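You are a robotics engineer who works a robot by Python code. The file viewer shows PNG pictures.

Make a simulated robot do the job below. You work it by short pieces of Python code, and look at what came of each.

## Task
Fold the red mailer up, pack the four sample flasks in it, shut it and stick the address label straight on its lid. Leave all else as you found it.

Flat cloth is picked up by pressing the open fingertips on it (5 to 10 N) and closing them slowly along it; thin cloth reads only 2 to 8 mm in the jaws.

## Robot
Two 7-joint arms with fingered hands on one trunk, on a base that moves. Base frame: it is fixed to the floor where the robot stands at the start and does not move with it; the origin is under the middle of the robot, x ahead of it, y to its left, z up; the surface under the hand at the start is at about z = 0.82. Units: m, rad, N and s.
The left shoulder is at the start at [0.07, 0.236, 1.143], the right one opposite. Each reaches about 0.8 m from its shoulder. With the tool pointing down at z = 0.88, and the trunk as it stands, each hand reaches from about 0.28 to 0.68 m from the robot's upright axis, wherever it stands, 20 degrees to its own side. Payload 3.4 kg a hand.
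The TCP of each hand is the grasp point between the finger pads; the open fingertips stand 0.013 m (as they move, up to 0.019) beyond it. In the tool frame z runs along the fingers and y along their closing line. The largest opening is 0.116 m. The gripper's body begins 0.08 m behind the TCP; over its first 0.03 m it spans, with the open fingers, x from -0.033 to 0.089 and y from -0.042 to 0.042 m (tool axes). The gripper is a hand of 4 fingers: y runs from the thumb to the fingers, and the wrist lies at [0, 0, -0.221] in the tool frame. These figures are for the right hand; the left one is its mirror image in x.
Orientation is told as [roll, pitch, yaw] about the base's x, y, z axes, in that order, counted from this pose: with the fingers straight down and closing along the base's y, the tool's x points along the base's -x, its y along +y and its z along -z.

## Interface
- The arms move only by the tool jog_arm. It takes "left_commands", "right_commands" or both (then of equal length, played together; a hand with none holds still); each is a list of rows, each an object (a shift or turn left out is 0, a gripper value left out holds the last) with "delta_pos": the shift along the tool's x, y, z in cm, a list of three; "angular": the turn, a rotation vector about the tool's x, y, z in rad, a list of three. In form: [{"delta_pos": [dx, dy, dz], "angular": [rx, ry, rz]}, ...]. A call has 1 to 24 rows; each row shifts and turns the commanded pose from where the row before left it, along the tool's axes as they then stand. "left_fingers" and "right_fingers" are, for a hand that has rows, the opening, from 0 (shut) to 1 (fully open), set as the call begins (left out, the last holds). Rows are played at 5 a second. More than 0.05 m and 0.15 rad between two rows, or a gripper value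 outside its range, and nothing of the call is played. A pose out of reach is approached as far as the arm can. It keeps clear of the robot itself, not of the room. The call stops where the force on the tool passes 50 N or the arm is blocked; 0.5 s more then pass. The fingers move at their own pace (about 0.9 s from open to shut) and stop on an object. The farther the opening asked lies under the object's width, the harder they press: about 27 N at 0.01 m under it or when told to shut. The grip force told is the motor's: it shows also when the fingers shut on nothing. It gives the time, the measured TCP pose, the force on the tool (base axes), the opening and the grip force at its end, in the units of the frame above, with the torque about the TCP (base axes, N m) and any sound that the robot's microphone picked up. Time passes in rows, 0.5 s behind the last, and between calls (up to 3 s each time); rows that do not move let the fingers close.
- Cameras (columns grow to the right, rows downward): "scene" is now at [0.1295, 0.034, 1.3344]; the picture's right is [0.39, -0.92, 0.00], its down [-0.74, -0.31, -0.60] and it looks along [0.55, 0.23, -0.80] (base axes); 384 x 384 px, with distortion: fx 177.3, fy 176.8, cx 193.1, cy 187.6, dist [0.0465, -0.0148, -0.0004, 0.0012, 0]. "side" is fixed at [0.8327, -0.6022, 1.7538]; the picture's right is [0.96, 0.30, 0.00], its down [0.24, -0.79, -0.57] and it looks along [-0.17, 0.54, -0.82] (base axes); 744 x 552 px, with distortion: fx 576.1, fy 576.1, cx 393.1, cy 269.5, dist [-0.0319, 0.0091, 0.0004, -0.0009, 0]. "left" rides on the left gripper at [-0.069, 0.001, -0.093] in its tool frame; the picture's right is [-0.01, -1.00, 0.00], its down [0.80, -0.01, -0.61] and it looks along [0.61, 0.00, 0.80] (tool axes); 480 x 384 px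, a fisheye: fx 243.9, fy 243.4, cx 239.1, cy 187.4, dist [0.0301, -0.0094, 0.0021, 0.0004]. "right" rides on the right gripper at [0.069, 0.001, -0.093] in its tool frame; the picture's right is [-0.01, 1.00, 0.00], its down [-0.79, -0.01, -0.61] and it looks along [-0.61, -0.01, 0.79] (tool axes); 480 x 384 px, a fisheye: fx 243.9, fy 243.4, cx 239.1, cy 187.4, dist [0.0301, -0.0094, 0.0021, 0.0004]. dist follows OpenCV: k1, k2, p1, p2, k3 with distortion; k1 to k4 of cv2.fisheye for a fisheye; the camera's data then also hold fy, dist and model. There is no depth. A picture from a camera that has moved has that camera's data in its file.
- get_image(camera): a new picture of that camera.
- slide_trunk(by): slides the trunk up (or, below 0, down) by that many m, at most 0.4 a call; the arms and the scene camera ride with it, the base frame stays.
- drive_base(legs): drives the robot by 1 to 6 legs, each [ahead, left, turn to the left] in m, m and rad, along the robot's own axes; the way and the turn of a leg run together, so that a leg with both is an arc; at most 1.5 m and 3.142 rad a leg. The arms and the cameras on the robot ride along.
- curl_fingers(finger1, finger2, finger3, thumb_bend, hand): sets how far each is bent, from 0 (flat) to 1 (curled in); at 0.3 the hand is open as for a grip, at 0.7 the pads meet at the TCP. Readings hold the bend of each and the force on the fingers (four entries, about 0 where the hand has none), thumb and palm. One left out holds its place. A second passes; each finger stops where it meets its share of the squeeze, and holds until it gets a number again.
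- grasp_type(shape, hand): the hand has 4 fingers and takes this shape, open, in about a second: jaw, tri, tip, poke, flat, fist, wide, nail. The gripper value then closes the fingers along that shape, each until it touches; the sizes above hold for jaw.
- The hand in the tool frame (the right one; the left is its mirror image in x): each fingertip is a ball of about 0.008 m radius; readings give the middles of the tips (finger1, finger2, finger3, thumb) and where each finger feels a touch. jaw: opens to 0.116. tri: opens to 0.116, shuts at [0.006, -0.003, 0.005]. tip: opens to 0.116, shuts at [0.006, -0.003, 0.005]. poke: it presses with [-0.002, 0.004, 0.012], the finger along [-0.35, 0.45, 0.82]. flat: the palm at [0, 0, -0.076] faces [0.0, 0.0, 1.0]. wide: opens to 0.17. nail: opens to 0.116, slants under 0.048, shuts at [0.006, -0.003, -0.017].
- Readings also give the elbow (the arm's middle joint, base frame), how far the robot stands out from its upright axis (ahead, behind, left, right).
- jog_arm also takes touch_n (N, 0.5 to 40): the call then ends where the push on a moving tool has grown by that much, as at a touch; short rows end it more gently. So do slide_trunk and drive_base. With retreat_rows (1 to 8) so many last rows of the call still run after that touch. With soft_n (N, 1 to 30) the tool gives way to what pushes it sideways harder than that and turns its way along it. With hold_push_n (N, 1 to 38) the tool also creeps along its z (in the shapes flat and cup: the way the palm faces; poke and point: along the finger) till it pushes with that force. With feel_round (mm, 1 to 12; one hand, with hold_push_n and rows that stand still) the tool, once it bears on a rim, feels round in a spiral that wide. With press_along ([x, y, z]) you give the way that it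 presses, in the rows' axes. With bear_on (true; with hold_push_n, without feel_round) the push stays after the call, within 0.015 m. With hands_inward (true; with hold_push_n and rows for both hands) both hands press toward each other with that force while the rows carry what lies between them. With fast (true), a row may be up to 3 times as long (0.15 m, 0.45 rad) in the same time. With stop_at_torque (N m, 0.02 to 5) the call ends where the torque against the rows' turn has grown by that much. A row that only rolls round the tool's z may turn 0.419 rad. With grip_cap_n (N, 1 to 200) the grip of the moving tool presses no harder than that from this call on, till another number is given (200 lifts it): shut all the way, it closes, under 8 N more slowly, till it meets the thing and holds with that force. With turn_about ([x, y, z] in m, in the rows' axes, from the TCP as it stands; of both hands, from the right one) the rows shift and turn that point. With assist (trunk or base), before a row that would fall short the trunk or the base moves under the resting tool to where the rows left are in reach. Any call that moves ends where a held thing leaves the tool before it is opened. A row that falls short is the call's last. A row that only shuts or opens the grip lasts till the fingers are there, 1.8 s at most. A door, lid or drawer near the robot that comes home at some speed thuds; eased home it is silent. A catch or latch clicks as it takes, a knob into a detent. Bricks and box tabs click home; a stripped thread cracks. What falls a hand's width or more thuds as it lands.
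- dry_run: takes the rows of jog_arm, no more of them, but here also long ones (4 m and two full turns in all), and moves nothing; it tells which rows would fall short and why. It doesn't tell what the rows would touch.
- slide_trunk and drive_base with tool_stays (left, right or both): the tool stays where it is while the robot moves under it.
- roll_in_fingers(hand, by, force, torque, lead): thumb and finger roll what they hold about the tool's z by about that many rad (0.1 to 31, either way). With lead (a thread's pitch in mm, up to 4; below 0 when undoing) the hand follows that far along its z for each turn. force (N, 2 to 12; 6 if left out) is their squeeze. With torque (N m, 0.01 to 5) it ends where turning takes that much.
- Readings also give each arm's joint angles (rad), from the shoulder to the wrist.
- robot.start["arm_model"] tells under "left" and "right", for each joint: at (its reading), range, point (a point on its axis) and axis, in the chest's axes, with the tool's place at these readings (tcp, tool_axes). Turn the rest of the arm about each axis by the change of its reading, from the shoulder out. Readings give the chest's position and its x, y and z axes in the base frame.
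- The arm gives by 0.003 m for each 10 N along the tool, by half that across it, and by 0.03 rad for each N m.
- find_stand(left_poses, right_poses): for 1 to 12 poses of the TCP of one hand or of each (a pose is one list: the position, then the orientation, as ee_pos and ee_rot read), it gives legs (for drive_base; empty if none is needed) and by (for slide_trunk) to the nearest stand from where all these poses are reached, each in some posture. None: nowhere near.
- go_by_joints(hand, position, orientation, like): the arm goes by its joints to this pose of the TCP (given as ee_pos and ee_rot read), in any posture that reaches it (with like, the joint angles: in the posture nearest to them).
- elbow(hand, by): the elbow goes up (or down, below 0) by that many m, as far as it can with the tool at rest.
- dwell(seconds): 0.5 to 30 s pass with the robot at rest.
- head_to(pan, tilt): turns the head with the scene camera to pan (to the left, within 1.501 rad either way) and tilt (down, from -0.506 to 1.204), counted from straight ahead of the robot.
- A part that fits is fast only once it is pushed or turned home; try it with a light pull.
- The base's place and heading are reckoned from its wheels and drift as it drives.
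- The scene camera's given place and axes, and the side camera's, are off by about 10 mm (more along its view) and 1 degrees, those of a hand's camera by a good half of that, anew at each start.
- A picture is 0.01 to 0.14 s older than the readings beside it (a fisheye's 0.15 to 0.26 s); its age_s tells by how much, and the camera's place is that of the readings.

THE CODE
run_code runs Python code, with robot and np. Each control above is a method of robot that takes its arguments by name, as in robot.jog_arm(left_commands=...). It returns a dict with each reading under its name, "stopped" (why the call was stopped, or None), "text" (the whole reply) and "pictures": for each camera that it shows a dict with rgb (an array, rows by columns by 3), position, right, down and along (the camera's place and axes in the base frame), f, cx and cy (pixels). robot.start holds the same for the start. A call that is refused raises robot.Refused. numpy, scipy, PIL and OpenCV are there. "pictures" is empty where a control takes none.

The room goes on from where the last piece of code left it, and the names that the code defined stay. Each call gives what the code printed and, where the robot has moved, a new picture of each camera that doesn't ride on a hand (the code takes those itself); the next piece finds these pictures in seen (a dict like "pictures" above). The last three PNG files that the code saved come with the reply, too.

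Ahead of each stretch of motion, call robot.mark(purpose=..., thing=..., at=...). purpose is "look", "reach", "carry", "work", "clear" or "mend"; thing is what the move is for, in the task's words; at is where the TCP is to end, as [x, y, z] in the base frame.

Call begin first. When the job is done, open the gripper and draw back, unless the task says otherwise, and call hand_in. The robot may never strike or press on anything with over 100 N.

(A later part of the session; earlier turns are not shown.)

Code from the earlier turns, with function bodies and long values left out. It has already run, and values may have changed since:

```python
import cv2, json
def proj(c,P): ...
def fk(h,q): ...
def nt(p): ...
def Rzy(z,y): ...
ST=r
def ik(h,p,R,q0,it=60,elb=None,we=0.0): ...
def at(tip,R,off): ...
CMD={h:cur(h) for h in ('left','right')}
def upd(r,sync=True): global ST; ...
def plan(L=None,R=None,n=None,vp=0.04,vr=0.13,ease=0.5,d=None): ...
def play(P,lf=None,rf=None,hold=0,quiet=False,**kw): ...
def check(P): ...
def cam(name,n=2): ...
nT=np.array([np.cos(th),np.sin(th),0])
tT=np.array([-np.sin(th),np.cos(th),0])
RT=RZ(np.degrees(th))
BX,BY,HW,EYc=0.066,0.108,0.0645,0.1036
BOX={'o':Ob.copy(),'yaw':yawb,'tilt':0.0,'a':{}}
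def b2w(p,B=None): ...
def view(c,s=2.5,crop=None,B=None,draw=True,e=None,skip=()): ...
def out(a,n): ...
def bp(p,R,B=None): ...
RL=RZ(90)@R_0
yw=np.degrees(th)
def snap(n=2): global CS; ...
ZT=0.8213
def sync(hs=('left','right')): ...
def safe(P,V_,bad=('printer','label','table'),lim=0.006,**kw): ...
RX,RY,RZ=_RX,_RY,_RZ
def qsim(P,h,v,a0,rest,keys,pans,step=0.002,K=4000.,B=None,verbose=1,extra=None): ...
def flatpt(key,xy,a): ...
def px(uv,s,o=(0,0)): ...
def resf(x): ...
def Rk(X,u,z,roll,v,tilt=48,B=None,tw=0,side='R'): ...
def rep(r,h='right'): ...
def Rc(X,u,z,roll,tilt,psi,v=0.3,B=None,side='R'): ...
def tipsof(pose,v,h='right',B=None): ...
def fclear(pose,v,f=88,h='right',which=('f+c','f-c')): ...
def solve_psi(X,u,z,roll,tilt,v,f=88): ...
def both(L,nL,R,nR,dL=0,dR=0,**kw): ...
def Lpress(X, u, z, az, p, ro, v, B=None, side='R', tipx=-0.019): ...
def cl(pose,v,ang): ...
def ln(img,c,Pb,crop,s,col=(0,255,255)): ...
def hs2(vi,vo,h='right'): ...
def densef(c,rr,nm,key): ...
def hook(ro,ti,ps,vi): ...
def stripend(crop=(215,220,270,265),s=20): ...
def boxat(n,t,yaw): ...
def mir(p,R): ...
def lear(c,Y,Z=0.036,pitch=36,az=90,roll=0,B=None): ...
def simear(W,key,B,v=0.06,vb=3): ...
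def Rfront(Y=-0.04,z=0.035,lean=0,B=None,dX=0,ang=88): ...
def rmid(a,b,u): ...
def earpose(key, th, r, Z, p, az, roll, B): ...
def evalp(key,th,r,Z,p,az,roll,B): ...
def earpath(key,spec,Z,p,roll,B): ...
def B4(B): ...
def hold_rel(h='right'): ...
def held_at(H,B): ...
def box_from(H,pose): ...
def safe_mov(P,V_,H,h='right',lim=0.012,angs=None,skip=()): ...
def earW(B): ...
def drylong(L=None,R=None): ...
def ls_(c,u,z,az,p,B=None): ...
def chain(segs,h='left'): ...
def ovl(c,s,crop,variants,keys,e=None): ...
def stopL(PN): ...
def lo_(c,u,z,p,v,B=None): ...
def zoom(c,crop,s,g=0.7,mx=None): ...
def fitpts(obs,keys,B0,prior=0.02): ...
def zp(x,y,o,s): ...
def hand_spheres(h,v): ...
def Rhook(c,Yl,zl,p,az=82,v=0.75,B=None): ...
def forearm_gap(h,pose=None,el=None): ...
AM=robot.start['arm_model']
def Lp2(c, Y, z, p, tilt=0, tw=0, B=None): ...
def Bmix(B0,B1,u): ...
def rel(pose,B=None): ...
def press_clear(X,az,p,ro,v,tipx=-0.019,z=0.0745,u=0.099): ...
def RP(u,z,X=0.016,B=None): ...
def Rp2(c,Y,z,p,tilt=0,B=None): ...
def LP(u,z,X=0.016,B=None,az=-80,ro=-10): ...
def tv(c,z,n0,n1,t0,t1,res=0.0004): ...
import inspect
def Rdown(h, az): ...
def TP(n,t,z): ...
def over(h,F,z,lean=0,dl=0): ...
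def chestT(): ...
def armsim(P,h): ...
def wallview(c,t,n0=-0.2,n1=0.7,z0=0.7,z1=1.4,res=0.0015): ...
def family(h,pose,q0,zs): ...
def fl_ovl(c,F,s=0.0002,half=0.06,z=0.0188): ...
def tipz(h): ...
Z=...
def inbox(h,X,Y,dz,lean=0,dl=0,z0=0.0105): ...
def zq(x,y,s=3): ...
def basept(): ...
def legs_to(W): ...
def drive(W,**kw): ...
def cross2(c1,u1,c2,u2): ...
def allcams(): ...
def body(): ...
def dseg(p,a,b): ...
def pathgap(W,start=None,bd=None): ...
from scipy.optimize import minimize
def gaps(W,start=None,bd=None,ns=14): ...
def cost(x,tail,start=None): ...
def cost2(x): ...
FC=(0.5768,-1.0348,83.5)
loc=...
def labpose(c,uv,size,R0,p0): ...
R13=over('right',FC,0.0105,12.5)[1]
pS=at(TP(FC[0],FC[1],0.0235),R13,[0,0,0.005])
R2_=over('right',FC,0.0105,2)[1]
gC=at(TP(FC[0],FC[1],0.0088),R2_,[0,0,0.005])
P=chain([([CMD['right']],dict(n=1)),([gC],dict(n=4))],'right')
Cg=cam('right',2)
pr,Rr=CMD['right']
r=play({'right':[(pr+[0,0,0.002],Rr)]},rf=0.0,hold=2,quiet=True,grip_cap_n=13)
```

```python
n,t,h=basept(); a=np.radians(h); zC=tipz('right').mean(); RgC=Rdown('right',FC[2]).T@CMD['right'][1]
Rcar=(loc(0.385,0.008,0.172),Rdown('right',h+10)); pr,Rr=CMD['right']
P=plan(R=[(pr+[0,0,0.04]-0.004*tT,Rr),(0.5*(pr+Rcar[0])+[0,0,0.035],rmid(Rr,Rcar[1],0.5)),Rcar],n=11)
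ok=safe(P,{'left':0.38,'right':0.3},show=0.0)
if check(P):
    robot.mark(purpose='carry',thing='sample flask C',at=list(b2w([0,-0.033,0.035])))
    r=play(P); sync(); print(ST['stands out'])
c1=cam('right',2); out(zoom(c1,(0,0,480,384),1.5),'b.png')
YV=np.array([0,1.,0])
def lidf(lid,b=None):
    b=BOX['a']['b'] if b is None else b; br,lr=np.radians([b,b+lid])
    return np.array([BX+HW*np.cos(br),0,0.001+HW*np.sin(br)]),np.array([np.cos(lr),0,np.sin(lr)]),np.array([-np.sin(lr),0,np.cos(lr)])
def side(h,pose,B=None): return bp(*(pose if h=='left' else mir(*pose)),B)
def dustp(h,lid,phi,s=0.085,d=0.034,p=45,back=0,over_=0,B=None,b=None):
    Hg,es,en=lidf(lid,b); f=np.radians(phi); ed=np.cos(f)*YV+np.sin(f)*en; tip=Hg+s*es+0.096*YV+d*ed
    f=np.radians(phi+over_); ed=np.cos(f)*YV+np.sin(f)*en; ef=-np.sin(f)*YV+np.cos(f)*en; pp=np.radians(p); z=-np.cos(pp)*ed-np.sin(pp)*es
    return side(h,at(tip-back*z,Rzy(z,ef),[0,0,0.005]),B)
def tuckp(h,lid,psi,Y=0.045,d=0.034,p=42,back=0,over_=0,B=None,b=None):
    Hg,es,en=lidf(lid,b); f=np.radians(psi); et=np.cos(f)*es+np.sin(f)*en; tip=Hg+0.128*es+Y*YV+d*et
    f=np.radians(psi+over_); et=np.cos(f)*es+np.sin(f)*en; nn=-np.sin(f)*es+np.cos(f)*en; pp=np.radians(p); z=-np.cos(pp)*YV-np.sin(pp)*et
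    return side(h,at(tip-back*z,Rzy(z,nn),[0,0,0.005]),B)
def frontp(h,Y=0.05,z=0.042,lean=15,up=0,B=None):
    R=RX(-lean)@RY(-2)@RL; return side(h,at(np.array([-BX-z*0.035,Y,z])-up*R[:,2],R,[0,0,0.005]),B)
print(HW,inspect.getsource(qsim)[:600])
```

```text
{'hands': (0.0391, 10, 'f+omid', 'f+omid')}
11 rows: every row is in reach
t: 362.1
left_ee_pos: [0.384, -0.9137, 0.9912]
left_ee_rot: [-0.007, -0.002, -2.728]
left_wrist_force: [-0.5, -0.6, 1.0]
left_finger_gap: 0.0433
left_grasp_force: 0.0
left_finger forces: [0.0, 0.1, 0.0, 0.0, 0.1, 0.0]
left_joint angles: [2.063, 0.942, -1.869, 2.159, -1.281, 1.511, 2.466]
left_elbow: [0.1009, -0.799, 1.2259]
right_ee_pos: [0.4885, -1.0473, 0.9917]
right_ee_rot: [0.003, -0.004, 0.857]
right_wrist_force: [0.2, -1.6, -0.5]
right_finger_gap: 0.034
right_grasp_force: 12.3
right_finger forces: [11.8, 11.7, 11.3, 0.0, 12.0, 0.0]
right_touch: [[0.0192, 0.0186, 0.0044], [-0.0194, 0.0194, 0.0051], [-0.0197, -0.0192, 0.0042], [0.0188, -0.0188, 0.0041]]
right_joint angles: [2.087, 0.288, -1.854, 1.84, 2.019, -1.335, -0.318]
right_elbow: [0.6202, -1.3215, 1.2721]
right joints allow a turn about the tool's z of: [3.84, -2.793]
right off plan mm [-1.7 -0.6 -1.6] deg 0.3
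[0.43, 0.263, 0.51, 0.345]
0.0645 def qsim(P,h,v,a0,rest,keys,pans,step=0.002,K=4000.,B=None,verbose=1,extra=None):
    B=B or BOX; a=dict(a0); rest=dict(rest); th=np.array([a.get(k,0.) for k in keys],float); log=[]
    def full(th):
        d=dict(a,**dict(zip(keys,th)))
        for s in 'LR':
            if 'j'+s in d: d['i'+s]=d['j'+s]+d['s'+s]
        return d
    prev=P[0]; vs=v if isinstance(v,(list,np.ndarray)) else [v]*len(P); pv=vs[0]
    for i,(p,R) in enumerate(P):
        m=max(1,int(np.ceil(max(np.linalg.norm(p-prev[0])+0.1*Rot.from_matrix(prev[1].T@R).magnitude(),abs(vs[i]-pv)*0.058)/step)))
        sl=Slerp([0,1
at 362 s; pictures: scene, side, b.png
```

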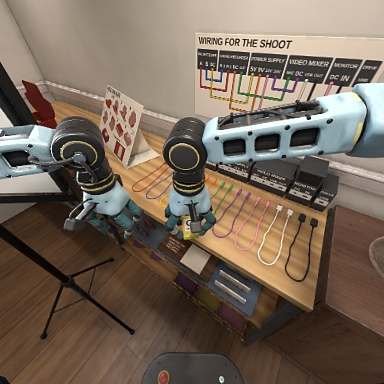

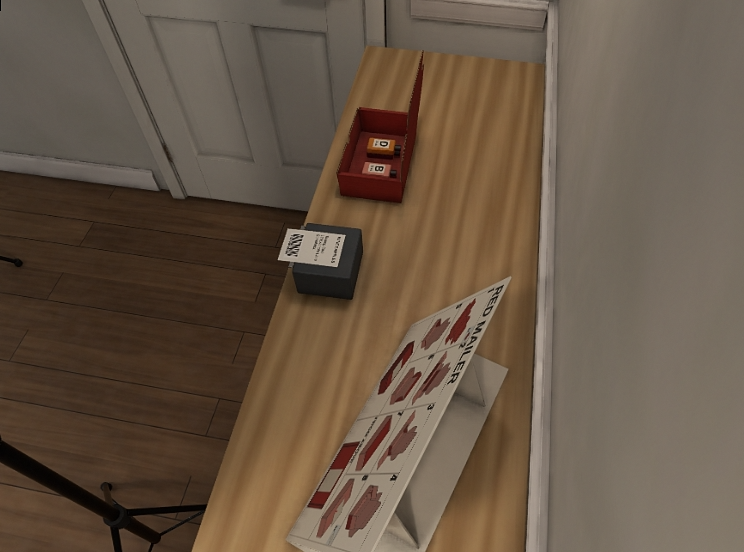

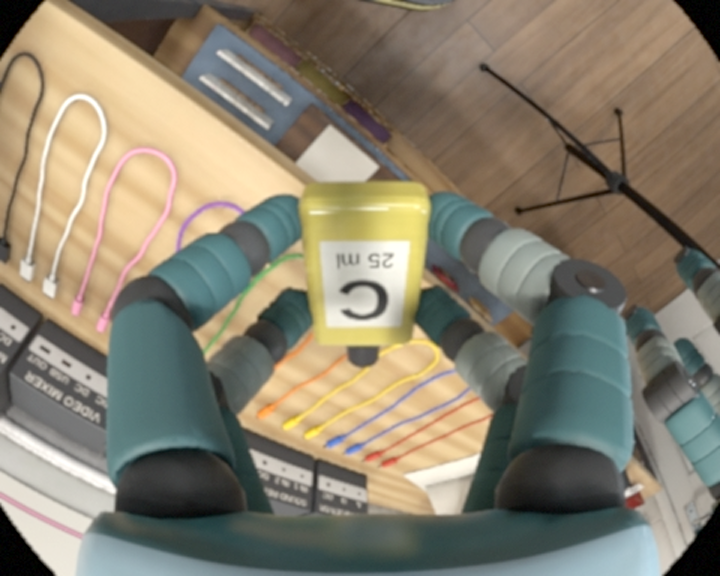

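```python
def pressp(h,lid,s=0.06,Y=0.02,up=0,lean=0,B=None,b=None):
    Hg,es,en=lidf(lid,b); tip=Hg+s*es+Y*YV-en*(0.0092+up)
    R=RY(-lean)@np.diag([1.,-1,-1]); return side(h,at(tip,R,[-0.019,0,0.005]),B)
def pushp(h,X,z,Y=0.02,p=55,B=None):
    R=RY(-(90-p))@np.diag([1.,-1,-1]); return side(h,at([X,Y,z],R,[0.019,0,0.005]),B)
def seqsim(h,keys,park,q0=None,verbose=True,n=8):
    c=park[0]*nT+park[1]*tT+[0,0,1.143+(park[3] if len(park)>3 else 0)]; Rc=RZ(yw+park[2]); q=np.array(q0 or ST[h+'_joint angles']); pp,RR,_,_=fk(h,q); prev=(c+Rc@pp,Rc@RR); lo,hi=np.array(AM[h]['range']).T
    for nm,(p,R) in keys:
        em=0; tm=-9; mg=9
        for u in np.linspace(0,1,n+1)[1:]:
            q,e,pts=ik(h,Rc.T@(prev[0]+(p-prev[0])*u-c),Rc.T@rmid(prev[1],R,u),q); em=max(em,e); el=(c+Rc@pts[3])@RT; tm=max(tm,abs(el[1]-park[1]))
        prev=(p,R)
        if verbose: print('%-9s'%nm,q.round(2),'err %.3f'%em,'elbow',el.round(2),'maxlat %.2f'%tm,'wrist',((p-0.221*R[:,2])@RT).round(2))
def keysfor(h,tuck):
    K=[]
    if h=='right': K+=[('placeC',inbox('right',-0.002,-0.033,0.02))]
    if tuck: K+=[('tuck0b',tuckp(h,0,0,back=0.06)),('tuck0',tuckp(h,0,0)),('tuck50',tuckp(h,0,50)),('tuck110',tuckp(h,0,110)),('tuckout',tuckp(h,0,70,back=0.07))]
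    elif h=='left': K+=[('front',frontp(h))]
    else: K+=[('wall',Rp2(-0.021,0.1057,0.04,75))]
    K+=[('dust0b',dustp(h,0,0,back=0.05)),('dust0',dustp(h,0,0)),('dust45',dustp(h,0,45)),('dust97',dustp(h,0,97)),('lid45',dustp(h,45,95)),('out',dustp(h,45,95,back=0.06))]
    if h=='left': K+=[('press45',pressp(h,45)),('press90',pressp(h,92,0.09))]
    else: K+=[('push0',pushp(h,-0.08,0.135)),('push1',pushp(h,-0.068,0.078))]
    return K
park=(0.04,0.14,0)
for h,tk in(('left',True),('left',False),('right',True),('right',False)):
    print(h,tk); seqsim(h,keysfor(h,tk),park)
```

```text
left True
tuck0b    [ 1.73  0.68 -1.52  0.87 -0.75  1.58  0.32] err 0.000 elbow [0.34 0.52 1.18] maxlat 0.46 wrist [0.63 0.49 1.24]
tuck0     [ 1.66  0.67 -1.54  1.01 -0.76  1.42  0.36] err 0.000 elbow [0.34 0.52 1.17] maxlat 0.38 wrist [0.63 0.45 1.2 ]
tuck50    [ 1.51  1.19 -1.51  1.89 -1.1   0.55  0.05] err 0.000 elbow [0.24 0.62 1.14] maxlat 0.48 wrist [0.49 0.45 1.14]
tuck110   [ 0.1   0.68 -0.25  1.86 -0.77  0.46 -1.82] err 0.000 elbow [0.16 0.54 0.93] maxlat 0.49 wrist [0.45 0.44 0.96]
tuckout   [ 0.55  1.51 -0.67  2.15 -0.77  0.32 -0.64] err 0.000 elbow [0.14 0.65 1.13] maxlat 0.51 wrist [0.41 0.5  1.1 ]
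dust0b    [ 1.36  0.7  -0.95  0.8  -1.23  1.75  0.2 ] err 0.000 elbow [0.33 0.53 1.11] maxlat 0.50 wrist [0.63 0.56 1.17]
dust0     [ 1.26  0.7  -0.95  0.93 -1.23  1.64  0.25] err 0.000 elbow [0.33 0.53 1.09] maxlat 0.39 wrist [0.63 0.52 1.13]
dust45    [ 1.05  1.16 -0.98  1.85 -1.57  1.    1.39] err 0.000 elbow [0.23 0.62 1.09] maxlat 0.48 wrist [0.49 0.47 1.14]
dust97    [ 1.15  0.86 -1.13  2.1  -2.45  1.57  2.78] err 0.000 elbow [0.29 0.56 1.07] maxlat 0.48 wrist [0.44 0.3  1.14]
lid45     [ 0.54  1.23 -1.35  2.51 -2.86  1.42  3.  ] err 0.551 elbow [0.17 0.62 1.04] maxlat 0.48 wrist [0.31 0.31 0.94]
out       [ 0.39  1.54 -1.33  2.51 -2.86  1.53  3.  ] err 0.700 elbow [0.13 0.65 1.11] maxlat 0.51 wrist [0.25 0.31 0.94]
press45   [ 1.36  0.33 -1.15  1.17 -1.9   1.81  2.34] err 0.425 elbow [0.37 0.44 1.1 ] maxlat 0.48 wrist [0.6  0.25 1.16]
press90   [ 1.22  0.48 -1.15  1.52 -1.9   1.79  2.52] err 0.000 elbow [0.35 0.48 1.07] maxlat 0.34 wrist [0.55 0.25 1.12]
left False
front     [ 1.7   0.91 -1.92  1.94 -1.46  1.08  0.99] err 0.000 elbow [0.3  0.58 1.16] maxlat 0.44 wrist [0.47 0.34 1.08]
dust0b    [ 1.64  0.76 -1.63  0.8  -0.74  1.59  0.09] err 0.000 elbow [0.32 0.54 1.16] maxlat 0.45 wrist [0.63 0.56 1.17]
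dust0     [ 1.58  0.77 -1.64  0.93 -0.74  1.45  0.12] err 0.000 elbow [0.32 0.54 1.14] maxlat 0.40 wrist [0.63 0.52 1.13]
dust45    [ 1.81  1.2  -1.87  1.85 -1.32  0.74  1.35] err 0.000 elbow [0.23 0.62 1.16] maxlat 0.48 wrist [0.49 0.47 1.14]
dust97    [ 1.71  0.91 -1.73  2.1  -2.26  1.34  3.  ] err 0.001 elbow [0.3  0.57 1.17] maxlat 0.48 wrist [0.44 0.3  1.14]
lid45     [ 0.54  1.23 -1.35  2.51 -2.86  1.42  3.  ] err 0.551 elbow [0.17 0.62 1.04] maxlat 0.48 wrist [0.31 0.31 0.94]
out       [ 0.39  1.54 -1.33  2.51 -2.86  1.53  3.  ] err 0.700 elbow [0.13 0.65 1.11] maxlat 0.51 wrist [0.25 0.31 0.94]
press45   [ 1.36  0.33 -1.15  1.17 -1.9   1.81  2.34] err 0.425 elbow [0.37 0.44 1.1 ] maxlat 0.48 wrist [0.6  0.25 1.16]
press90   [ 1.22  0.48 -1.15  1.52 -1.9   1.79  2.52] err 0.000 elbow [0.35 0.48 1.07] maxlat 0.34 wrist [0.55 0.25 1.12]
right True
placeC    [ 1.68 -0.13 -2.02  0.98  1.93 -1.26 -0.55] err 0.000 elbow [ 0.37 -0.04  1.16] maxlat 0.28 wrist [0.55 0.2  1.08]
tuck0b    [ 1.67  0.33 -1.4   0.89  2.25 -1.36 -2.56] err 0.000 elbow [ 0.37 -0.16  1.18] maxlat 0.32 wrist [ 0.64 -0.02  1.24]
tuck0     [ 1.61  0.25 -1.43  0.9   2.22 -1.25 -2.55] err 0.000 elbow [ 0.38 -0.14  1.16] maxlat 0.30 wrist [0.64 0.02 1.2 ]
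tuck50    [ 1.66  0.67 -1.69  1.81  1.31 -0.42 -2.18] err 0.000 elbow [ 0.34 -0.24  1.16] maxlat 0.38 wrist [0.49 0.02 1.14]
tuck110   [ 0.46  0.45 -0.82  1.79 -0.76  0.02 -1.97] err 0.000 elbow [ 0.24 -0.2   0.92] maxlat 0.40 wrist [0.45 0.02 0.96]
tuckout   [ 1.45  0.98 -1.58  2.19  0.48 -0.39 -1.82] err 0.000 elbow [ 0.28 -0.31  1.12] maxlat 0.45 wrist [ 0.41 -0.03  1.1 ]
dust0b    [ 1.73  0.53 -1.79  1.04  2.5  -1.23 -2.79] err 0.000 elbow [ 0.36 -0.21  1.18] maxlat 0.45 wrist [ 0.64 -0.09  1.17]
dust0     [ 1.67  0.46 -1.8   1.05  2.49 -1.13 -2.78] err 0.000 elbow [ 0.36 -0.19  1.16] maxlat 0.35 wrist [ 0.63 -0.06  1.13]
dust45    [ 2.3   0.39 -2.5   1.82  2.04 -0.2  -1.31] err 0.000 elbow [ 0.32 -0.19  1.3 ] maxlat 0.38 wrist [ 0.5  -0.    1.14]
dust97    [ 2.34 -0.08 -2.35  1.72  1.5  -0.87  0.32] err 0.017 elbow [ 0.31 -0.06  1.32] maxlat 0.29 wrist [0.44 0.16 1.14]
lid45     [ 1.95 -0.4  -2.54  1.91  0.61 -1.73  1.26] err 0.000 elbow [0.34 0.02 1.21] maxlat 0.18 wrist [0.31 0.15 0.94]
out       [ 1.9  -0.4  -2.44  2.03  0.63 -1.94  1.25] err 0.000 elbow [0.35 0.03 1.2 ] maxlat 0.12 wrist [0.25 0.15 0.94]
push0     [ 2.01 -0.01 -1.9   1.93  1.29 -1.33  0.42] err 0.000 elbow [ 0.36 -0.07  1.25] maxlat 0.21 wrist [0.33 0.21 1.13]
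push1     [ 1.91 -0.06 -2.02  1.87  1.16 -1.26  0.47] err 0.000 elbow [ 0.37 -0.05  1.22] maxlat 0.21 wrist [0.34 0.21 1.07]
right False
placeC    [ 1.68 -0.13 -2.02  0.98  1.93 -1.26 -0.55] err 0.000 elbow [ 0.37 -0.04  1.16] maxlat 0.28 wrist [0.55 0.2  1.08]
wall      [ 1.74  0.37 -1.99  1.51  1.91 -1.01 -0.57] err 0.000 elbow [ 0.37 -0.17  1.18] maxlat 0.31 wrist [0.53 0.07 1.08]
dust0b    [ 1.57  0.54 -1.48  1.04  2.24 -1.32 -2.7 ] err 0.000 elbow [ 0.36 -0.21  1.15] maxlat 0.38 wrist [ 0.64 -0.09  1.17]
dust0     [ 1.51  0.47 -1.5   1.05  2.22 -1.22 -2.69] err 0.000 elbow [ 0.36 -0.2   1.13] maxlat 0.35 wrist [ 0.63 -0.06  1.13]
dust45    [ 1.84  0.69 -1.91  1.82  1.46 -0.65 -1.12] err 0.000 elbow [ 0.33 -0.25  1.19] maxlat 0.39 wrist [ 0.5  -0.    1.14]
dust97    [ 1.88  0.21 -1.89  1.72  1.09 -1.34  0.17] err 0.000 elbow [ 0.37 -0.13  1.22] maxlat 0.38 wrist [0.44 0.16 1.14]
lid45     [ 1.7  -0.11 -2.36  1.9   0.25 -1.87  0.93] err 0.000 elbow [ 0.38 -0.05  1.16] maxlat 0.27 wrist [0.31 0.15 0.94]
out       [ 1.79 -0.29 -2.39  2.03  0.48 -2.01  1.13] err 0.002 elbow [ 0.36 -0.    1.18] maxlat 0.19 wrist [0.25 0.15 0.94]
push0     [ 1.88  0.03 -1.81  1.93  1.2  -1.44  0.38] err 0.000 elbow [ 0.37 -0.08  1.22] maxlat 0.22 wrist [0.33 0.21 1.13]
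push1     [ 1.78 -0.01 -1.94  1.86  1.08 -1.36  0.42] err 0.000 elbow [ 0.38 -0.07  1.19] maxlat 0.22 wrist [0.34 0.21 1.07]
at 362 s; pictures: none, as the robot has not moved
```

```python
FL=np.diag([-1.,-1,1])
def flip(ps): return ps[0],ps[1]@FL
def keysL():
    K=[('turn1',(TP(0.44,0.35,0.17),Rdown('left',-100))),('turn2',(TP(0.45,0.35,0.17),Rdown('left',-190))),('front',flip(frontp('left')))]
    K+=[('dust0b',flip(dustp('left',0,0,back=0.05,over_=12))),('dust0',flip(dustp('left',0,0,over_=12))),('dust45',flip(dustp('left',0,45,over_=10))),('dust97',flip(dustp('left',0,92,over_=6))),('lid22',flip(dustp('left',22,92,over_=6))),('lid45',flip(dustp('left',45,92,over_=6))),('out',flip(dustp('left',45,92,back=0.04,over_=6)))]
    o=K[-1][1]; K+=[('side',(o[0]+0.07*tT+[0,0,0.03],o[1])),('press45',flip(pressp('left',45))),('press90',flip(pressp('left',92,0.09)))]
    return K
for park in ((0.04,0.14,0),(0.03,0.12,0,0.06),(0.03,0.12,10,0.0)):
    print(park); seqsim('left',keysL(),park)
```

```text
(0.04, 0.14, 0)
turn1     [ 1.98  1.04 -1.8   2.09 -1.33  1.58  0.86] err 0.000 elbow [0.26 0.6  1.2 ] maxlat 0.46 wrist [0.44 0.35 1.21]
turn2     [ 1.91  1.02 -1.73  2.05 -1.35  1.61 -0.73] err 0.000 elbow [0.27 0.59 1.2 ] maxlat 0.46 wrist [0.45 0.35 1.21]
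front     [ 1.59  0.94 -1.78  1.94 -1.52  1.14 -2.15] err 0.000 elbow [0.29 0.58 1.14] maxlat 0.45 wrist [0.47 0.34 1.08]
dust0b    [ 1.59  0.97 -1.51  1.16 -0.86  1.37 -2.76] err 0.000 elbow [0.29 0.58 1.15] maxlat 0.46 wrist [0.59 0.55 1.17]
dust0     [ 1.53  0.92 -1.53  1.2  -0.87  1.25 -2.75] err 0.000 elbow [0.29 0.58 1.14] maxlat 0.44 wrist [0.59 0.52 1.13]
dust45    [ 1.72  1.22 -1.75  1.95 -1.63  0.77 -1.4 ] err 0.000 elbow [0.23 0.62 1.16] maxlat 0.48 wrist [0.47 0.44 1.14]
dust97    [ 1.74  0.91 -1.77  2.1  -2.25  1.34 -0.11] err 0.000 elbow [0.3  0.57 1.17] maxlat 0.48 wrist [0.44 0.3  1.14]
lid22     [ 1.88  0.88 -2.23  2.36 -2.86  1.39  0.44] err 0.013 elbow [0.29 0.57 1.19] maxlat 0.45 wrist [0.36 0.3  1.05]
lid45     [ 1.99  0.13 -2.57  2.3  -2.86  1.83  1.37] err 0.133 elbow [0.37 0.39 1.23] maxlat 0.38 wrist [0.31 0.3  0.94]
out       [ 1.96  0.08 -2.57  2.4  -2.86  1.98  1.42] err 0.133 elbow [0.37 0.38 1.23] maxlat 0.25 wrist [0.27 0.3  0.94]
side      [ 2.26  0.12 -2.57  2.51 -2.86  1.87  1.62] err 0.282 elbow [0.33 0.39 1.3 ] maxlat 0.25 wrist [0.27 0.37 0.97]
press45   [ 1.95  0.28 -2.16  1.17 -1.03  1.31 -0.85] err 0.105 elbow [0.36 0.43 1.23] maxlat 0.45 wrist [0.6  0.25 1.16]
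press90   [ 1.99  0.39 -2.22  1.52 -1.11  1.15 -0.66] err 0.000 elbow [0.35 0.46 1.24] maxlat 0.32 wrist [0.55 0.25 1.12]
(0.03, 0.12, 0, 0.06)
turn1     [ 1.9   1.08 -1.91  2.08 -1.46  1.46  0.79] err 0.000 elbow [0.25 0.58 1.24] maxlat 0.46 wrist [0.44 0.35 1.21]
turn2     [ 1.86  1.06 -1.87  2.04 -1.46  1.47 -0.79] err 0.000 elbow [0.25 0.58 1.24] maxlat 0.46 wrist [0.45 0.35 1.21]
front     [ 1.55  0.91 -1.92  1.84 -1.54  0.99 -2.24] err 0.000 elbow [0.29 0.55 1.19] maxlat 0.46 wrist [0.47 0.34 1.08]
dust0b    [ 1.52  0.93 -1.61  1.02 -0.79  1.32 -2.94] err 0.000 elbow [0.28 0.56 1.19] maxlat 0.45 wrist [0.59 0.55 1.17]
dust0     [ 1.46  0.87 -1.62  1.05 -0.79  1.21 -2.93] err 0.000 elbow [0.29 0.55 1.18] maxlat 0.44 wrist [0.59 0.52 1.13]
dust45    [ 1.71  1.2  -1.94  1.86 -1.62  0.59 -1.49] err 0.000 elbow [0.22 0.6  1.21] maxlat 0.48 wrist [0.47 0.44 1.14]
dust97    [ 1.68  0.92 -1.89  2.05 -2.39  1.2  -0.06] err 0.000 elbow [0.28 0.56 1.21] maxlat 0.48 wrist [0.44 0.3  1.14]
lid22     [ 2.01  0.64 -2.57  2.25 -2.86  1.29  0.82] err 0.038 elbow [0.31 0.5  1.28] maxlat 0.45 wrist [0.36 0.3  1.05]
lid45     [ 1.81  0.12 -2.57  2.14 -2.86  1.82  1.44] err 0.179 elbow [0.37 0.37 1.25] maxlat 0.37 wrist [0.31 0.3  0.94]
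out       [ 1.79  0.06 -2.57  2.24 -2.86  1.96  1.5 ] err 0.185 elbow [0.37 0.36 1.24] maxlat 0.25 wrist [0.27 0.3  0.94]
side      [ 2.1  -0.11 -2.57  2.51 -2.86  1.92  1.9 ] err 0.403 elbow [0.34 0.31 1.32] maxlat 0.24 wrist [0.27 0.37 0.97]
press45   [ 1.85  0.28 -2.24  1.12 -1.03  1.19 -0.91] err 0.250 elbow [0.36 0.41 1.26] maxlat 0.44 wrist [0.6  0.25 1.16]
press90   [ 1.9   0.37 -2.32  1.46 -1.13  1.03 -0.72] err 0.000 elbow [0.35 0.43 1.27] maxlat 0.31 wrist [0.55 0.25 1.12]
(0.03, 0.12, 10, 0.0)
turn1     [ 1.91  0.78 -1.76  1.86 -1.32  1.55  0.71] err 0.000 elbow [0.23 0.57 1.21] maxlat 0.47 wrist [0.44 0.35 1.21]
turn2     [ 1.83  0.76 -1.67  1.82 -1.37  1.6  -0.87] err 0.000 elbow [0.23 0.56 1.2 ] maxlat 0.45 wrist [0.45 0.35 1.21]
front     [ 1.51  0.68 -1.68  1.7  -1.49  1.21 -2.3 ] err 0.000 elbow [0.26 0.55 1.13] maxlat 0.45 wrist [0.47 0.34 1.08]
dust0b    [ 1.55  0.49 -1.38  0.62 -0.96  1.55 -2.92] err 0.000 elbow [0.29 0.51 1.14] maxlat 0.44 wrist [0.59 0.55 1.17]
dust0     [ 1.49  0.47 -1.39  0.7  -0.96  1.44 -2.89] err 0.000 elbow [0.29 0.51 1.13] maxlat 0.39 wrist [0.59 0.52 1.13]
dust45    [ 1.62  0.92 -1.64  1.69 -1.52  0.78 -1.57] err 0.000 elbow [0.21 0.59 1.15] maxlat 0.47 wrist [0.47 0.44 1.14]
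dust97    [ 1.71  0.67 -1.74  1.88 -2.21  1.23 -0.23] err 0.000 elbow [0.26 0.55 1.17] maxlat 0.47 wrist [0.44 0.3  1.14]
lid22     [ 1.73  0.74 -2.05  2.18 -2.86  1.25  0.32] err 0.009 elbow [0.24 0.56 1.17] maxlat 0.45 wrist [0.36 0.3  1.05]
lid45     [ 2.02 -0.03 -2.57  2.15 -2.86  1.65  1.4 ] err 0.128 elbow [0.31 0.38 1.24] maxlat 0.41 wrist [0.31 0.3  0.94]
out       [ 2.03 -0.09 -2.57  2.28 -2.86  1.78  1.45] err 0.131 elbow [0.31 0.37 1.24] maxlat 0.26 wrist [0.27 0.3  0.94]
side      [ 2.39 -0.4  -2.57  2.51 -2.86  1.66  2.  ] err 0.356 elbow [0.26 0.28 1.31] maxlat 0.25 wrist [0.27 0.37 0.97]
press45   [ 1.85 -0.07 -2.22  0.72 -0.87  1.38 -1.1 ] err 0.300 elbow [0.32 0.37 1.2 ] maxlat 0.42 wrist [0.6  0.25 1.16]
press90   [ 1.96  0.09 -2.27  1.22 -0.93  1.15 -0.89] err 0.000 elbow [0.31 0.41 1.23] maxlat 0.29 wrist [0.55 0.25 1.12]
at 362 s; pictures: none, as the robot has not moved
```

```python
def seqrun(h,keys,park,q0=None,n=4):
    c=park[0]*nT+park[1]*tT+[0,0,1.143+park[3]]; Rc=RZ(yw+park[2]); q=np.array(q0 or ST[h+'_joint angles']); pp,RR,_,_=fk(h,q); prev=(c+Rc@pp,Rc@RR); o=[]
    for nm,(p,R) in keys:
        em=0; tm=-9
        for u in np.linspace(0,1,n+1)[1:]:
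            q,e,pts=ik(h,Rc.T@(prev[0]+(p-prev[0])*u-c),Rc.T@rmid(prev[1],R,u),q,it=25); em=max(em,e); el=(c+Rc@pts[3])@RT; tm=max(tm,el[1])
        prev=(p,R); o.append((nm,em,q.copy(),tm))
    return o
KL=keysL()[:6]+[('d97',flip(dustp('left',0,92,p=48,over_=5)))]+[('%d'%l,flip(dustp('left',l,92,p=48,over_=5))) for l in range(5,50,5)]
KR=keysfor('right',True)[:10]+[('%d'%l,dustp('right',l,92,over_=5)) for l in range(15,50,15)]+[('out',dustp('right',45,92,back=0.04,over_=5))]
for park in [(0.04,t,hd,dz) for t in(0.14,0.08) for hd in(0,-10) for dz in(0,-0.08,-0.15)]:
    a=seqrun('left',KL,park); b=seqrun('right',KR,park)
    print(park,'L fails',[x[0] for x in a if x[1]>0.003][:3],'j4min %.2f j7min %.2f elbt %.2f'%(min(x[2][3] for x in a),min(x[2][6] for x in a),max(x[3] for x in a[2:])),'| R fails',[x[0] for x in b if x[1]>0.003][:4],'j4min %.2f j7min %.2f'%(min(x[2][3] for x in b),min(x[2][6] for x in b)))
```

```text
(0.04, 0.14, 0, 0) L fails ['25', '30', '35'] j4min 1.16 j7min -2.76 elbt 0.62 | R fails ['dust97'] j4min 0.89 j7min -2.81
(0.04, 0.14, 0, -0.08) L fails ['30', '35', '40'] j4min 1.08 j7min -2.64 elbt 0.62 | R fails [] j4min 0.65 j7min -2.70
(0.04, 0.14, 0, -0.15) L fails ['35', '40', '45'] j4min 0.92 j7min -2.57 elbt 0.61 | R fails ['tuck0b', 'tuck0'] j4min 0.13 j7min -2.66
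(0.04, 0.14, -10, 0) L fails ['25', '30', '35'] j4min 1.37 j7min -2.76 elbt 0.62 | R fails ['placeC', 'tuck0b', 'tuck0', 'dust97'] j4min 0.34 j7min -2.91
(0.04, 0.14, -10, -0.08) L fails ['20', '25', '30'] j4min 1.30 j7min -2.62 elbt 0.62 | R fails ['placeC', 'tuck0b', 'tuck0', 'tuck50'] j4min 0.03 j7min -3.00
(0.04, 0.14, -10, -0.15) L fails ['25', '30', '35'] j4min 1.17 j7min -2.53 elbt 0.61 | R fails ['placeC', 'tuck0b', 'tuck0', 'tuck50'] j4min 0.03 j7min -3.00
(0.04, 0.08, 0, 0) L fails ['25', '30', '35'] j4min 0.96 j7min -2.93 elbt 0.57 | R fails ['placeC', 'dust97'] j4min 0.53 j7min -2.70
(0.04, 0.08, 0, -0.08) L fails ['30', '35', '40'] j4min 0.87 j7min -2.82 elbt 0.57 | R fails [] j4min 0.43 j7min -2.61
(0.04, 0.08, 0, -0.15) L fails ['35', '40', '45'] j4min 0.64 j7min -2.77 elbt 0.58 | R fails ['placeC', 'tuck0b', 'tuck0', 'tuck50'] j4min 0.03 j7min -3.00
(0.04, 0.08, -10, 0) L fails ['20', '25', '30'] j4min 1.19 j7min -2.92 elbt 0.57 | R fails ['placeC', 'tuck0b', 'tuck0', 'dust0b'] j4min 0.03 j7min -2.72
(0.04, 0.08, -10, -0.08) L fails ['20', '25', '30'] j4min 1.11 j7min -2.79 elbt 0.57 | R fails ['placeC', 'tuck0b', 'tuck0', 'dust0b'] j4min 0.03 j7min -2.83
(0.04, 0.08, -10, -0.15) L fails ['turn1', 'turn2', '25'] j4min 0.95 j7min -2.75 elbt 0.57 | R fails ['placeC', 'tuck0b', 'tuck0', 'tuck50'] j4min 0.03 j7min -3.00
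at 362 s; pictures: none, as the robot has not moved
```

```python
BD=body()
def mkW(x): return [(-0.2,-1.30,26),(x[0],x[1],18),(x[2],x[3],10),(x[4],x[5],x[6]*100),(-0.38,0.14,0)]
def cost3(x):
    g=gaps(mkW(x)); g['door']=g['door']+0.02; d=np.concatenate(list(g.values())); return np.log(np.exp(-d/0.006).sum())*0.006
x0=np.array([-0.582,-0.928,-0.633,-0.337,-0.55,0.03,0.0])
s=minimize(lambda x:cost3(x)+0.1*((x-x0)**2).sum(),x0,method='BFGS',options={'maxiter':60}); x=s.x.round(3); print(x)
Wb=mkW(x); pathgap(Wb); pathgap([(0.05,0.135,0)],start=Wb[-1])
```

```text
[-0.582 -0.928 -0.628 -0.351 -0.546  0.137  0.041]
{'panel': (0.039, [-0.38, 0.14]), 'door': (0.035, [-0.54, 0.14]), 'panel2': (0.053, [-0.6, -0.15]), 'l1c': (0.147, [-0.62, -0.27]), 'l2a': (0.05, [-0.55, 0.14]), 'l2b': (0.104, [-0.62, -0.31]), 'table': (0.063, [0.04, -1.31]), 'green': (0.107, [-0.32, -1.2]), 'green2': (0.107, [-0.32, -1.2])}
{'panel': (0.039, [-0.38, 0.14]), 'door': (0.047, [-0.38, 0.14]), 'table': (0.101, [0.05, 0.14])}
at 362 s; pictures: none, as the robot has not moved
```

```python
robot.mark(purpose='carry',thing='sample flask C',at=list(b2w([0,-0.033,0.035])))
r=drive(Wb[:2])
Cs5=cam('scene',4); a=view(Cs5,3,draw=False)
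for n_,t_,z_ in [(-0.174,-0.408,0.01),(0.117,-0.828,0.01),(0.331,-0.372,0.01),(-0.089,-0.282,0.99),(0.275,-0.79,0.99),(0.412,-1.419,ZT)]:
    uv=(proj(Cs5,n_*nT+t_*tT+[0,0,z_])+0.5)*3-0.5
    if np.all(np.isfinite(uv)): cv2.circle(a,tuple(int(v) for v in uv),9,(0,255,255),1); print(uv.round())
out(a,'b.png')
```

```text
[[-0.2041, 0.1242, -0.1064], [-0.215, 0.4884, -0.1396]]
t: 366.9
left_ee_pos: [-0.1913, -0.6733, 0.9908]
left_ee_rot: [-0.005, -0.002, -2.967]
left_wrist_force: [-0.4, 0.7, 0.3]
left_finger_gap: 0.0433
left_grasp_force: 0.0
left_finger forces: [0.0, 0.0, 0.0, 0.0, 0.0, 0.1]
left_joint angles: [2.063, 0.944, -1.869, 2.159, -1.281, 1.511, 2.466]
left_elbow: [-0.4377, -0.4983, 1.2236]
right_ee_pos: [-0.1207, -0.827, 0.9921]
right_ee_rot: [0.001, 0.0, 0.62]
right_wrist_force: [-0.5, -0.5, -0.2]
right_finger_gap: 0.0338
right_grasp_force: 12.8
right_finger forces: [11.7, 11.7, 12.0, 0.0, 11.4, 0.0]
right_touch: [[0.0191, 0.0193, 0.004], [-0.0189, 0.0196, 0.0047], [-0.0186, -0.0188, 0.0042], [0.0186, -0.0186, 0.0045]]
right_joint angles: [2.086, 0.286, -1.852, 1.836, 2.023, -1.339, -0.319]
right_elbow: [-0.0581, -1.1257, 1.2717]
base [-0.578 -0.933 18.405] [0.43, 0.263, 0.51, 0.344]
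[420. 864.]
[631. 802.]
[501. 681.]
[193. 475.]
[675. 405.]
[1093.  526.]
at 367 s; pictures: scene, side, b.png
```

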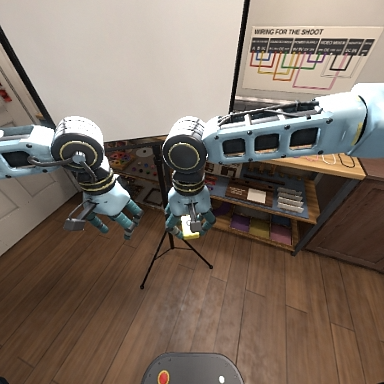

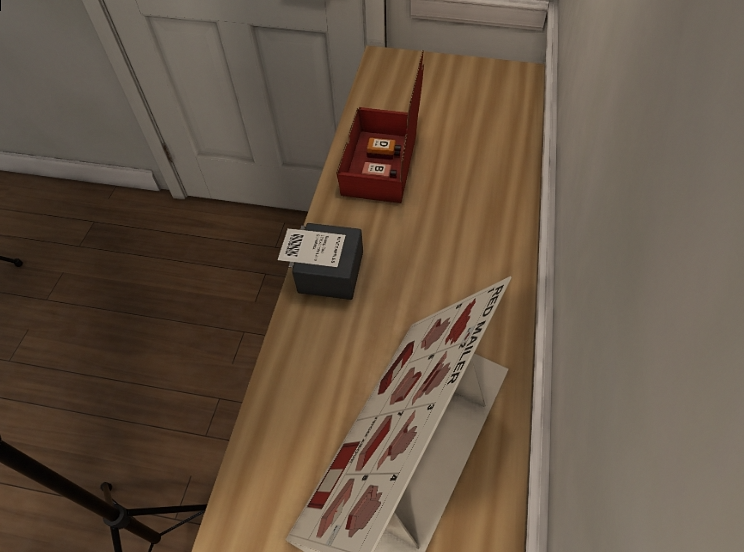

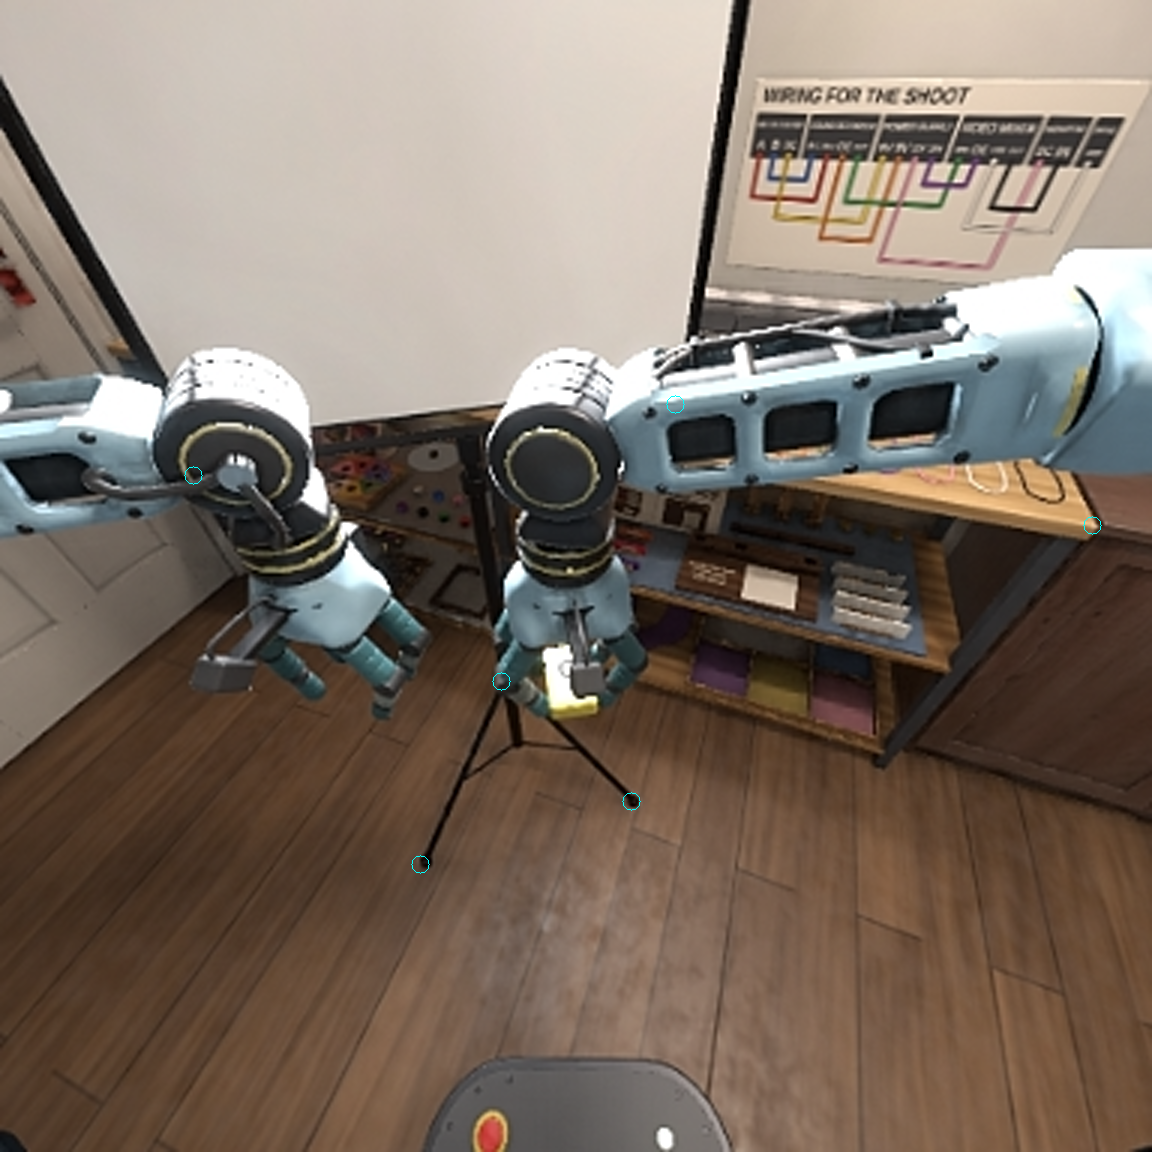

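```python
r=drive([Wb[2],(-0.55,0.13,2)])
Cs6=cam('scene',4); a=view(Cs6,3,draw=False)
for n_,t_,z_ in [(-0.174,-0.408,0.01),(0.331,-0.372,0.01),(-0.089,-0.282,0.99),(-0.089,-0.282,1.2),(0.4255,0.68,ZT),(0.235,0.658,1.025),(0.92,0.68,ZT)]:
    uv=(proj(Cs6,n_*nT+t_*tT+[0,0,z_])+0.5)*3-0.5
    if np.all(np.isfinite(uv)): cv2.circle(a,tuple(int(v) for v in uv),9,(0,255,255),1); print(uv.round())
out(a,'b.png'); print(ST['right_finger forces'])
```

```text
[[0.0943, 0.5768, -0.1467], [0.128, 0.4706, -0.1396]]
t: 373.5
left_ee_pos: [-0.2176, 0.2959, 0.9902]
left_ee_rot: [-0.005, -0.002, 3.027]
left_wrist_force: [-0.3, 0.0, 0.1]
left_finger_gap: 0.0433
left_grasp_force: 0.0
left_finger forces: [0.1, 0.0, 0.0, 0.0, 0.0, 0.0]
left_joint angles: [2.063, 0.942, -1.869, 2.159, -1.281, 1.511, 2.466]
left_elbow: [-0.4021, 0.5358, 1.2248]
right_ee_pos: [-0.1928, 0.1285, 0.9925]
right_ee_rot: [0.002, 0.001, 0.327]
right_wrist_force: [0.0, 0.7, 0.1]
right_finger_gap: 0.0338
right_grasp_force: 13.1
right_finger forces: [11.7, 11.7, 12.4, 0.0, 10.9, 0.1]
right_touch: [[0.0192, 0.0194, 0.0041], [-0.0189, 0.0189, 0.0047], [-0.0191, -0.0194, 0.0045], [0.0191, -0.0186, 0.0038]]
right_joint angles: [2.086, 0.286, -1.852, 1.836, 2.023, -1.339, -0.321]
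right_elbow: [-0.2215, -0.1713, 1.2702]
base [-0.555  0.13   1.674] [0.431, 0.263, 0.51, 0.344]
[859. 974.]
[780. 737.]
[1069.  617.]
[1286.  390.]
[306. 451.]
[207. 394.]
[387. 346.]
[11.7, 11.7, 12.4, 0.0, 10.9, 0.1]
at 373 s; pictures: scene, side, b.png
```

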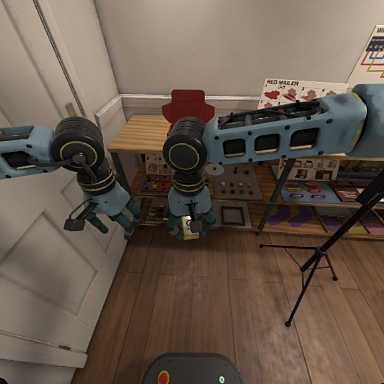

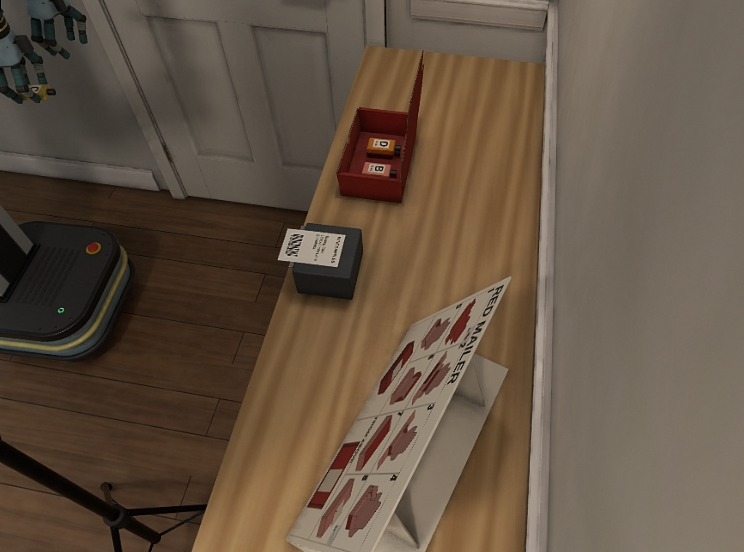

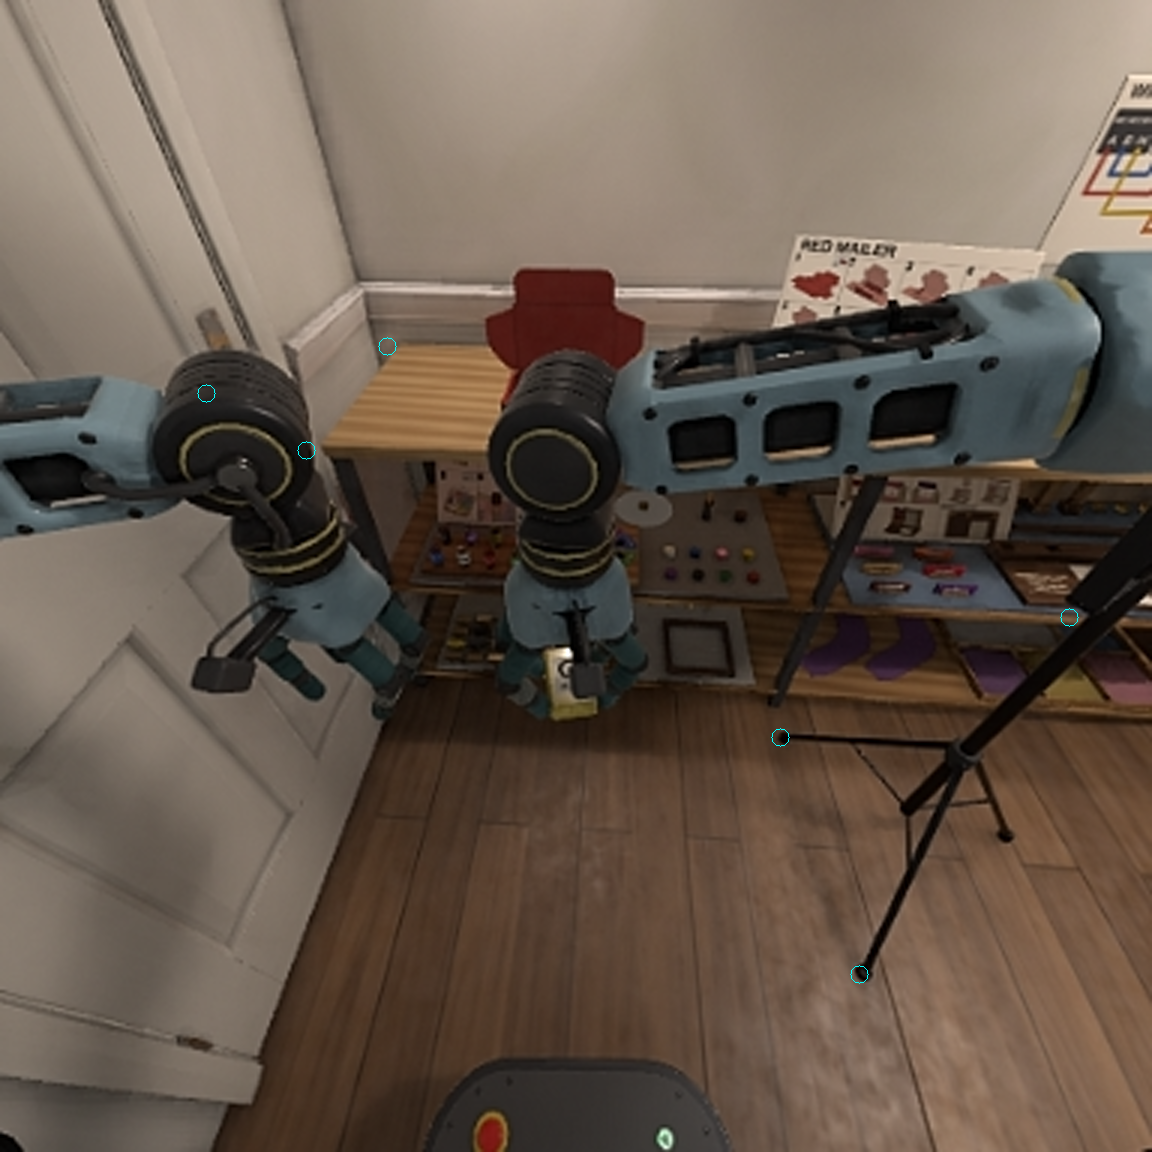

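```python
W=[(0.048,0.128,0)]; pathgap(W)
r=drive(W)
snap(3)
out(np.hstack([view(CS['scene'],3,(60,60,330,300)),view(CS['side'],3,(230,0,500,240))]),'a.png')
out(np.hstack([view(CS['left'],1.5),view(CS['right'],1.5)]),'b.png')
```

```text
{'panel': (0.04, [-0.4, 0.13]), 'door': (0.053, [-0.45, 0.13]), 'l2a': (0.046, [-0.56, 0.13]), 'table': (0.103, [0.05, 0.13])}
[[0.6033, -0.0112, -0.0292]]
t: 377.4
left_ee_pos: [0.403, 0.3589, 0.9908]
left_ee_rot: [-0.005, -0.004, 2.994]
left_wrist_force: [0.1, -0.6, -0.3]
left_finger_gap: 0.0433
left_grasp_force: 0.0
left_finger forces: [0.1, 0.1, 0.1, 0.1, 0.1, 0.0]
left_joint angles: [2.065, 0.946, -1.868, 2.164, -1.279, 1.511, 2.468]
left_elbow: [0.223, 0.6047, 1.2221]
right_ee_pos: [0.4216, 0.1888, 0.9916]
right_ee_rot: [0.002, 0.001, 0.298]
right_wrist_force: [0.1, 0.2, -0.6]
right_finger_gap: 0.0338
right_grasp_force: 12.8
right_finger forces: [11.6, 11.7, 12.5, 0.1, 10.9, 0.1]
right_touch: [[0.019, 0.0186, 0.0042], [-0.0191, 0.0195, 0.0041], [-0.0188, -0.0185, 0.0039], [0.0186, -0.018, 0.0035]]
right_joint angles: [2.087, 0.288, -1.85, 1.841, 2.023, -1.337, -0.318]
right_elbow: [0.3833, -0.11, 1.2722]
base [0.059 0.131 0.07 ] [0.43, 0.263, 0.51, 0.345]
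at 377 s; pictures: scene, side, a.png, b.png
```

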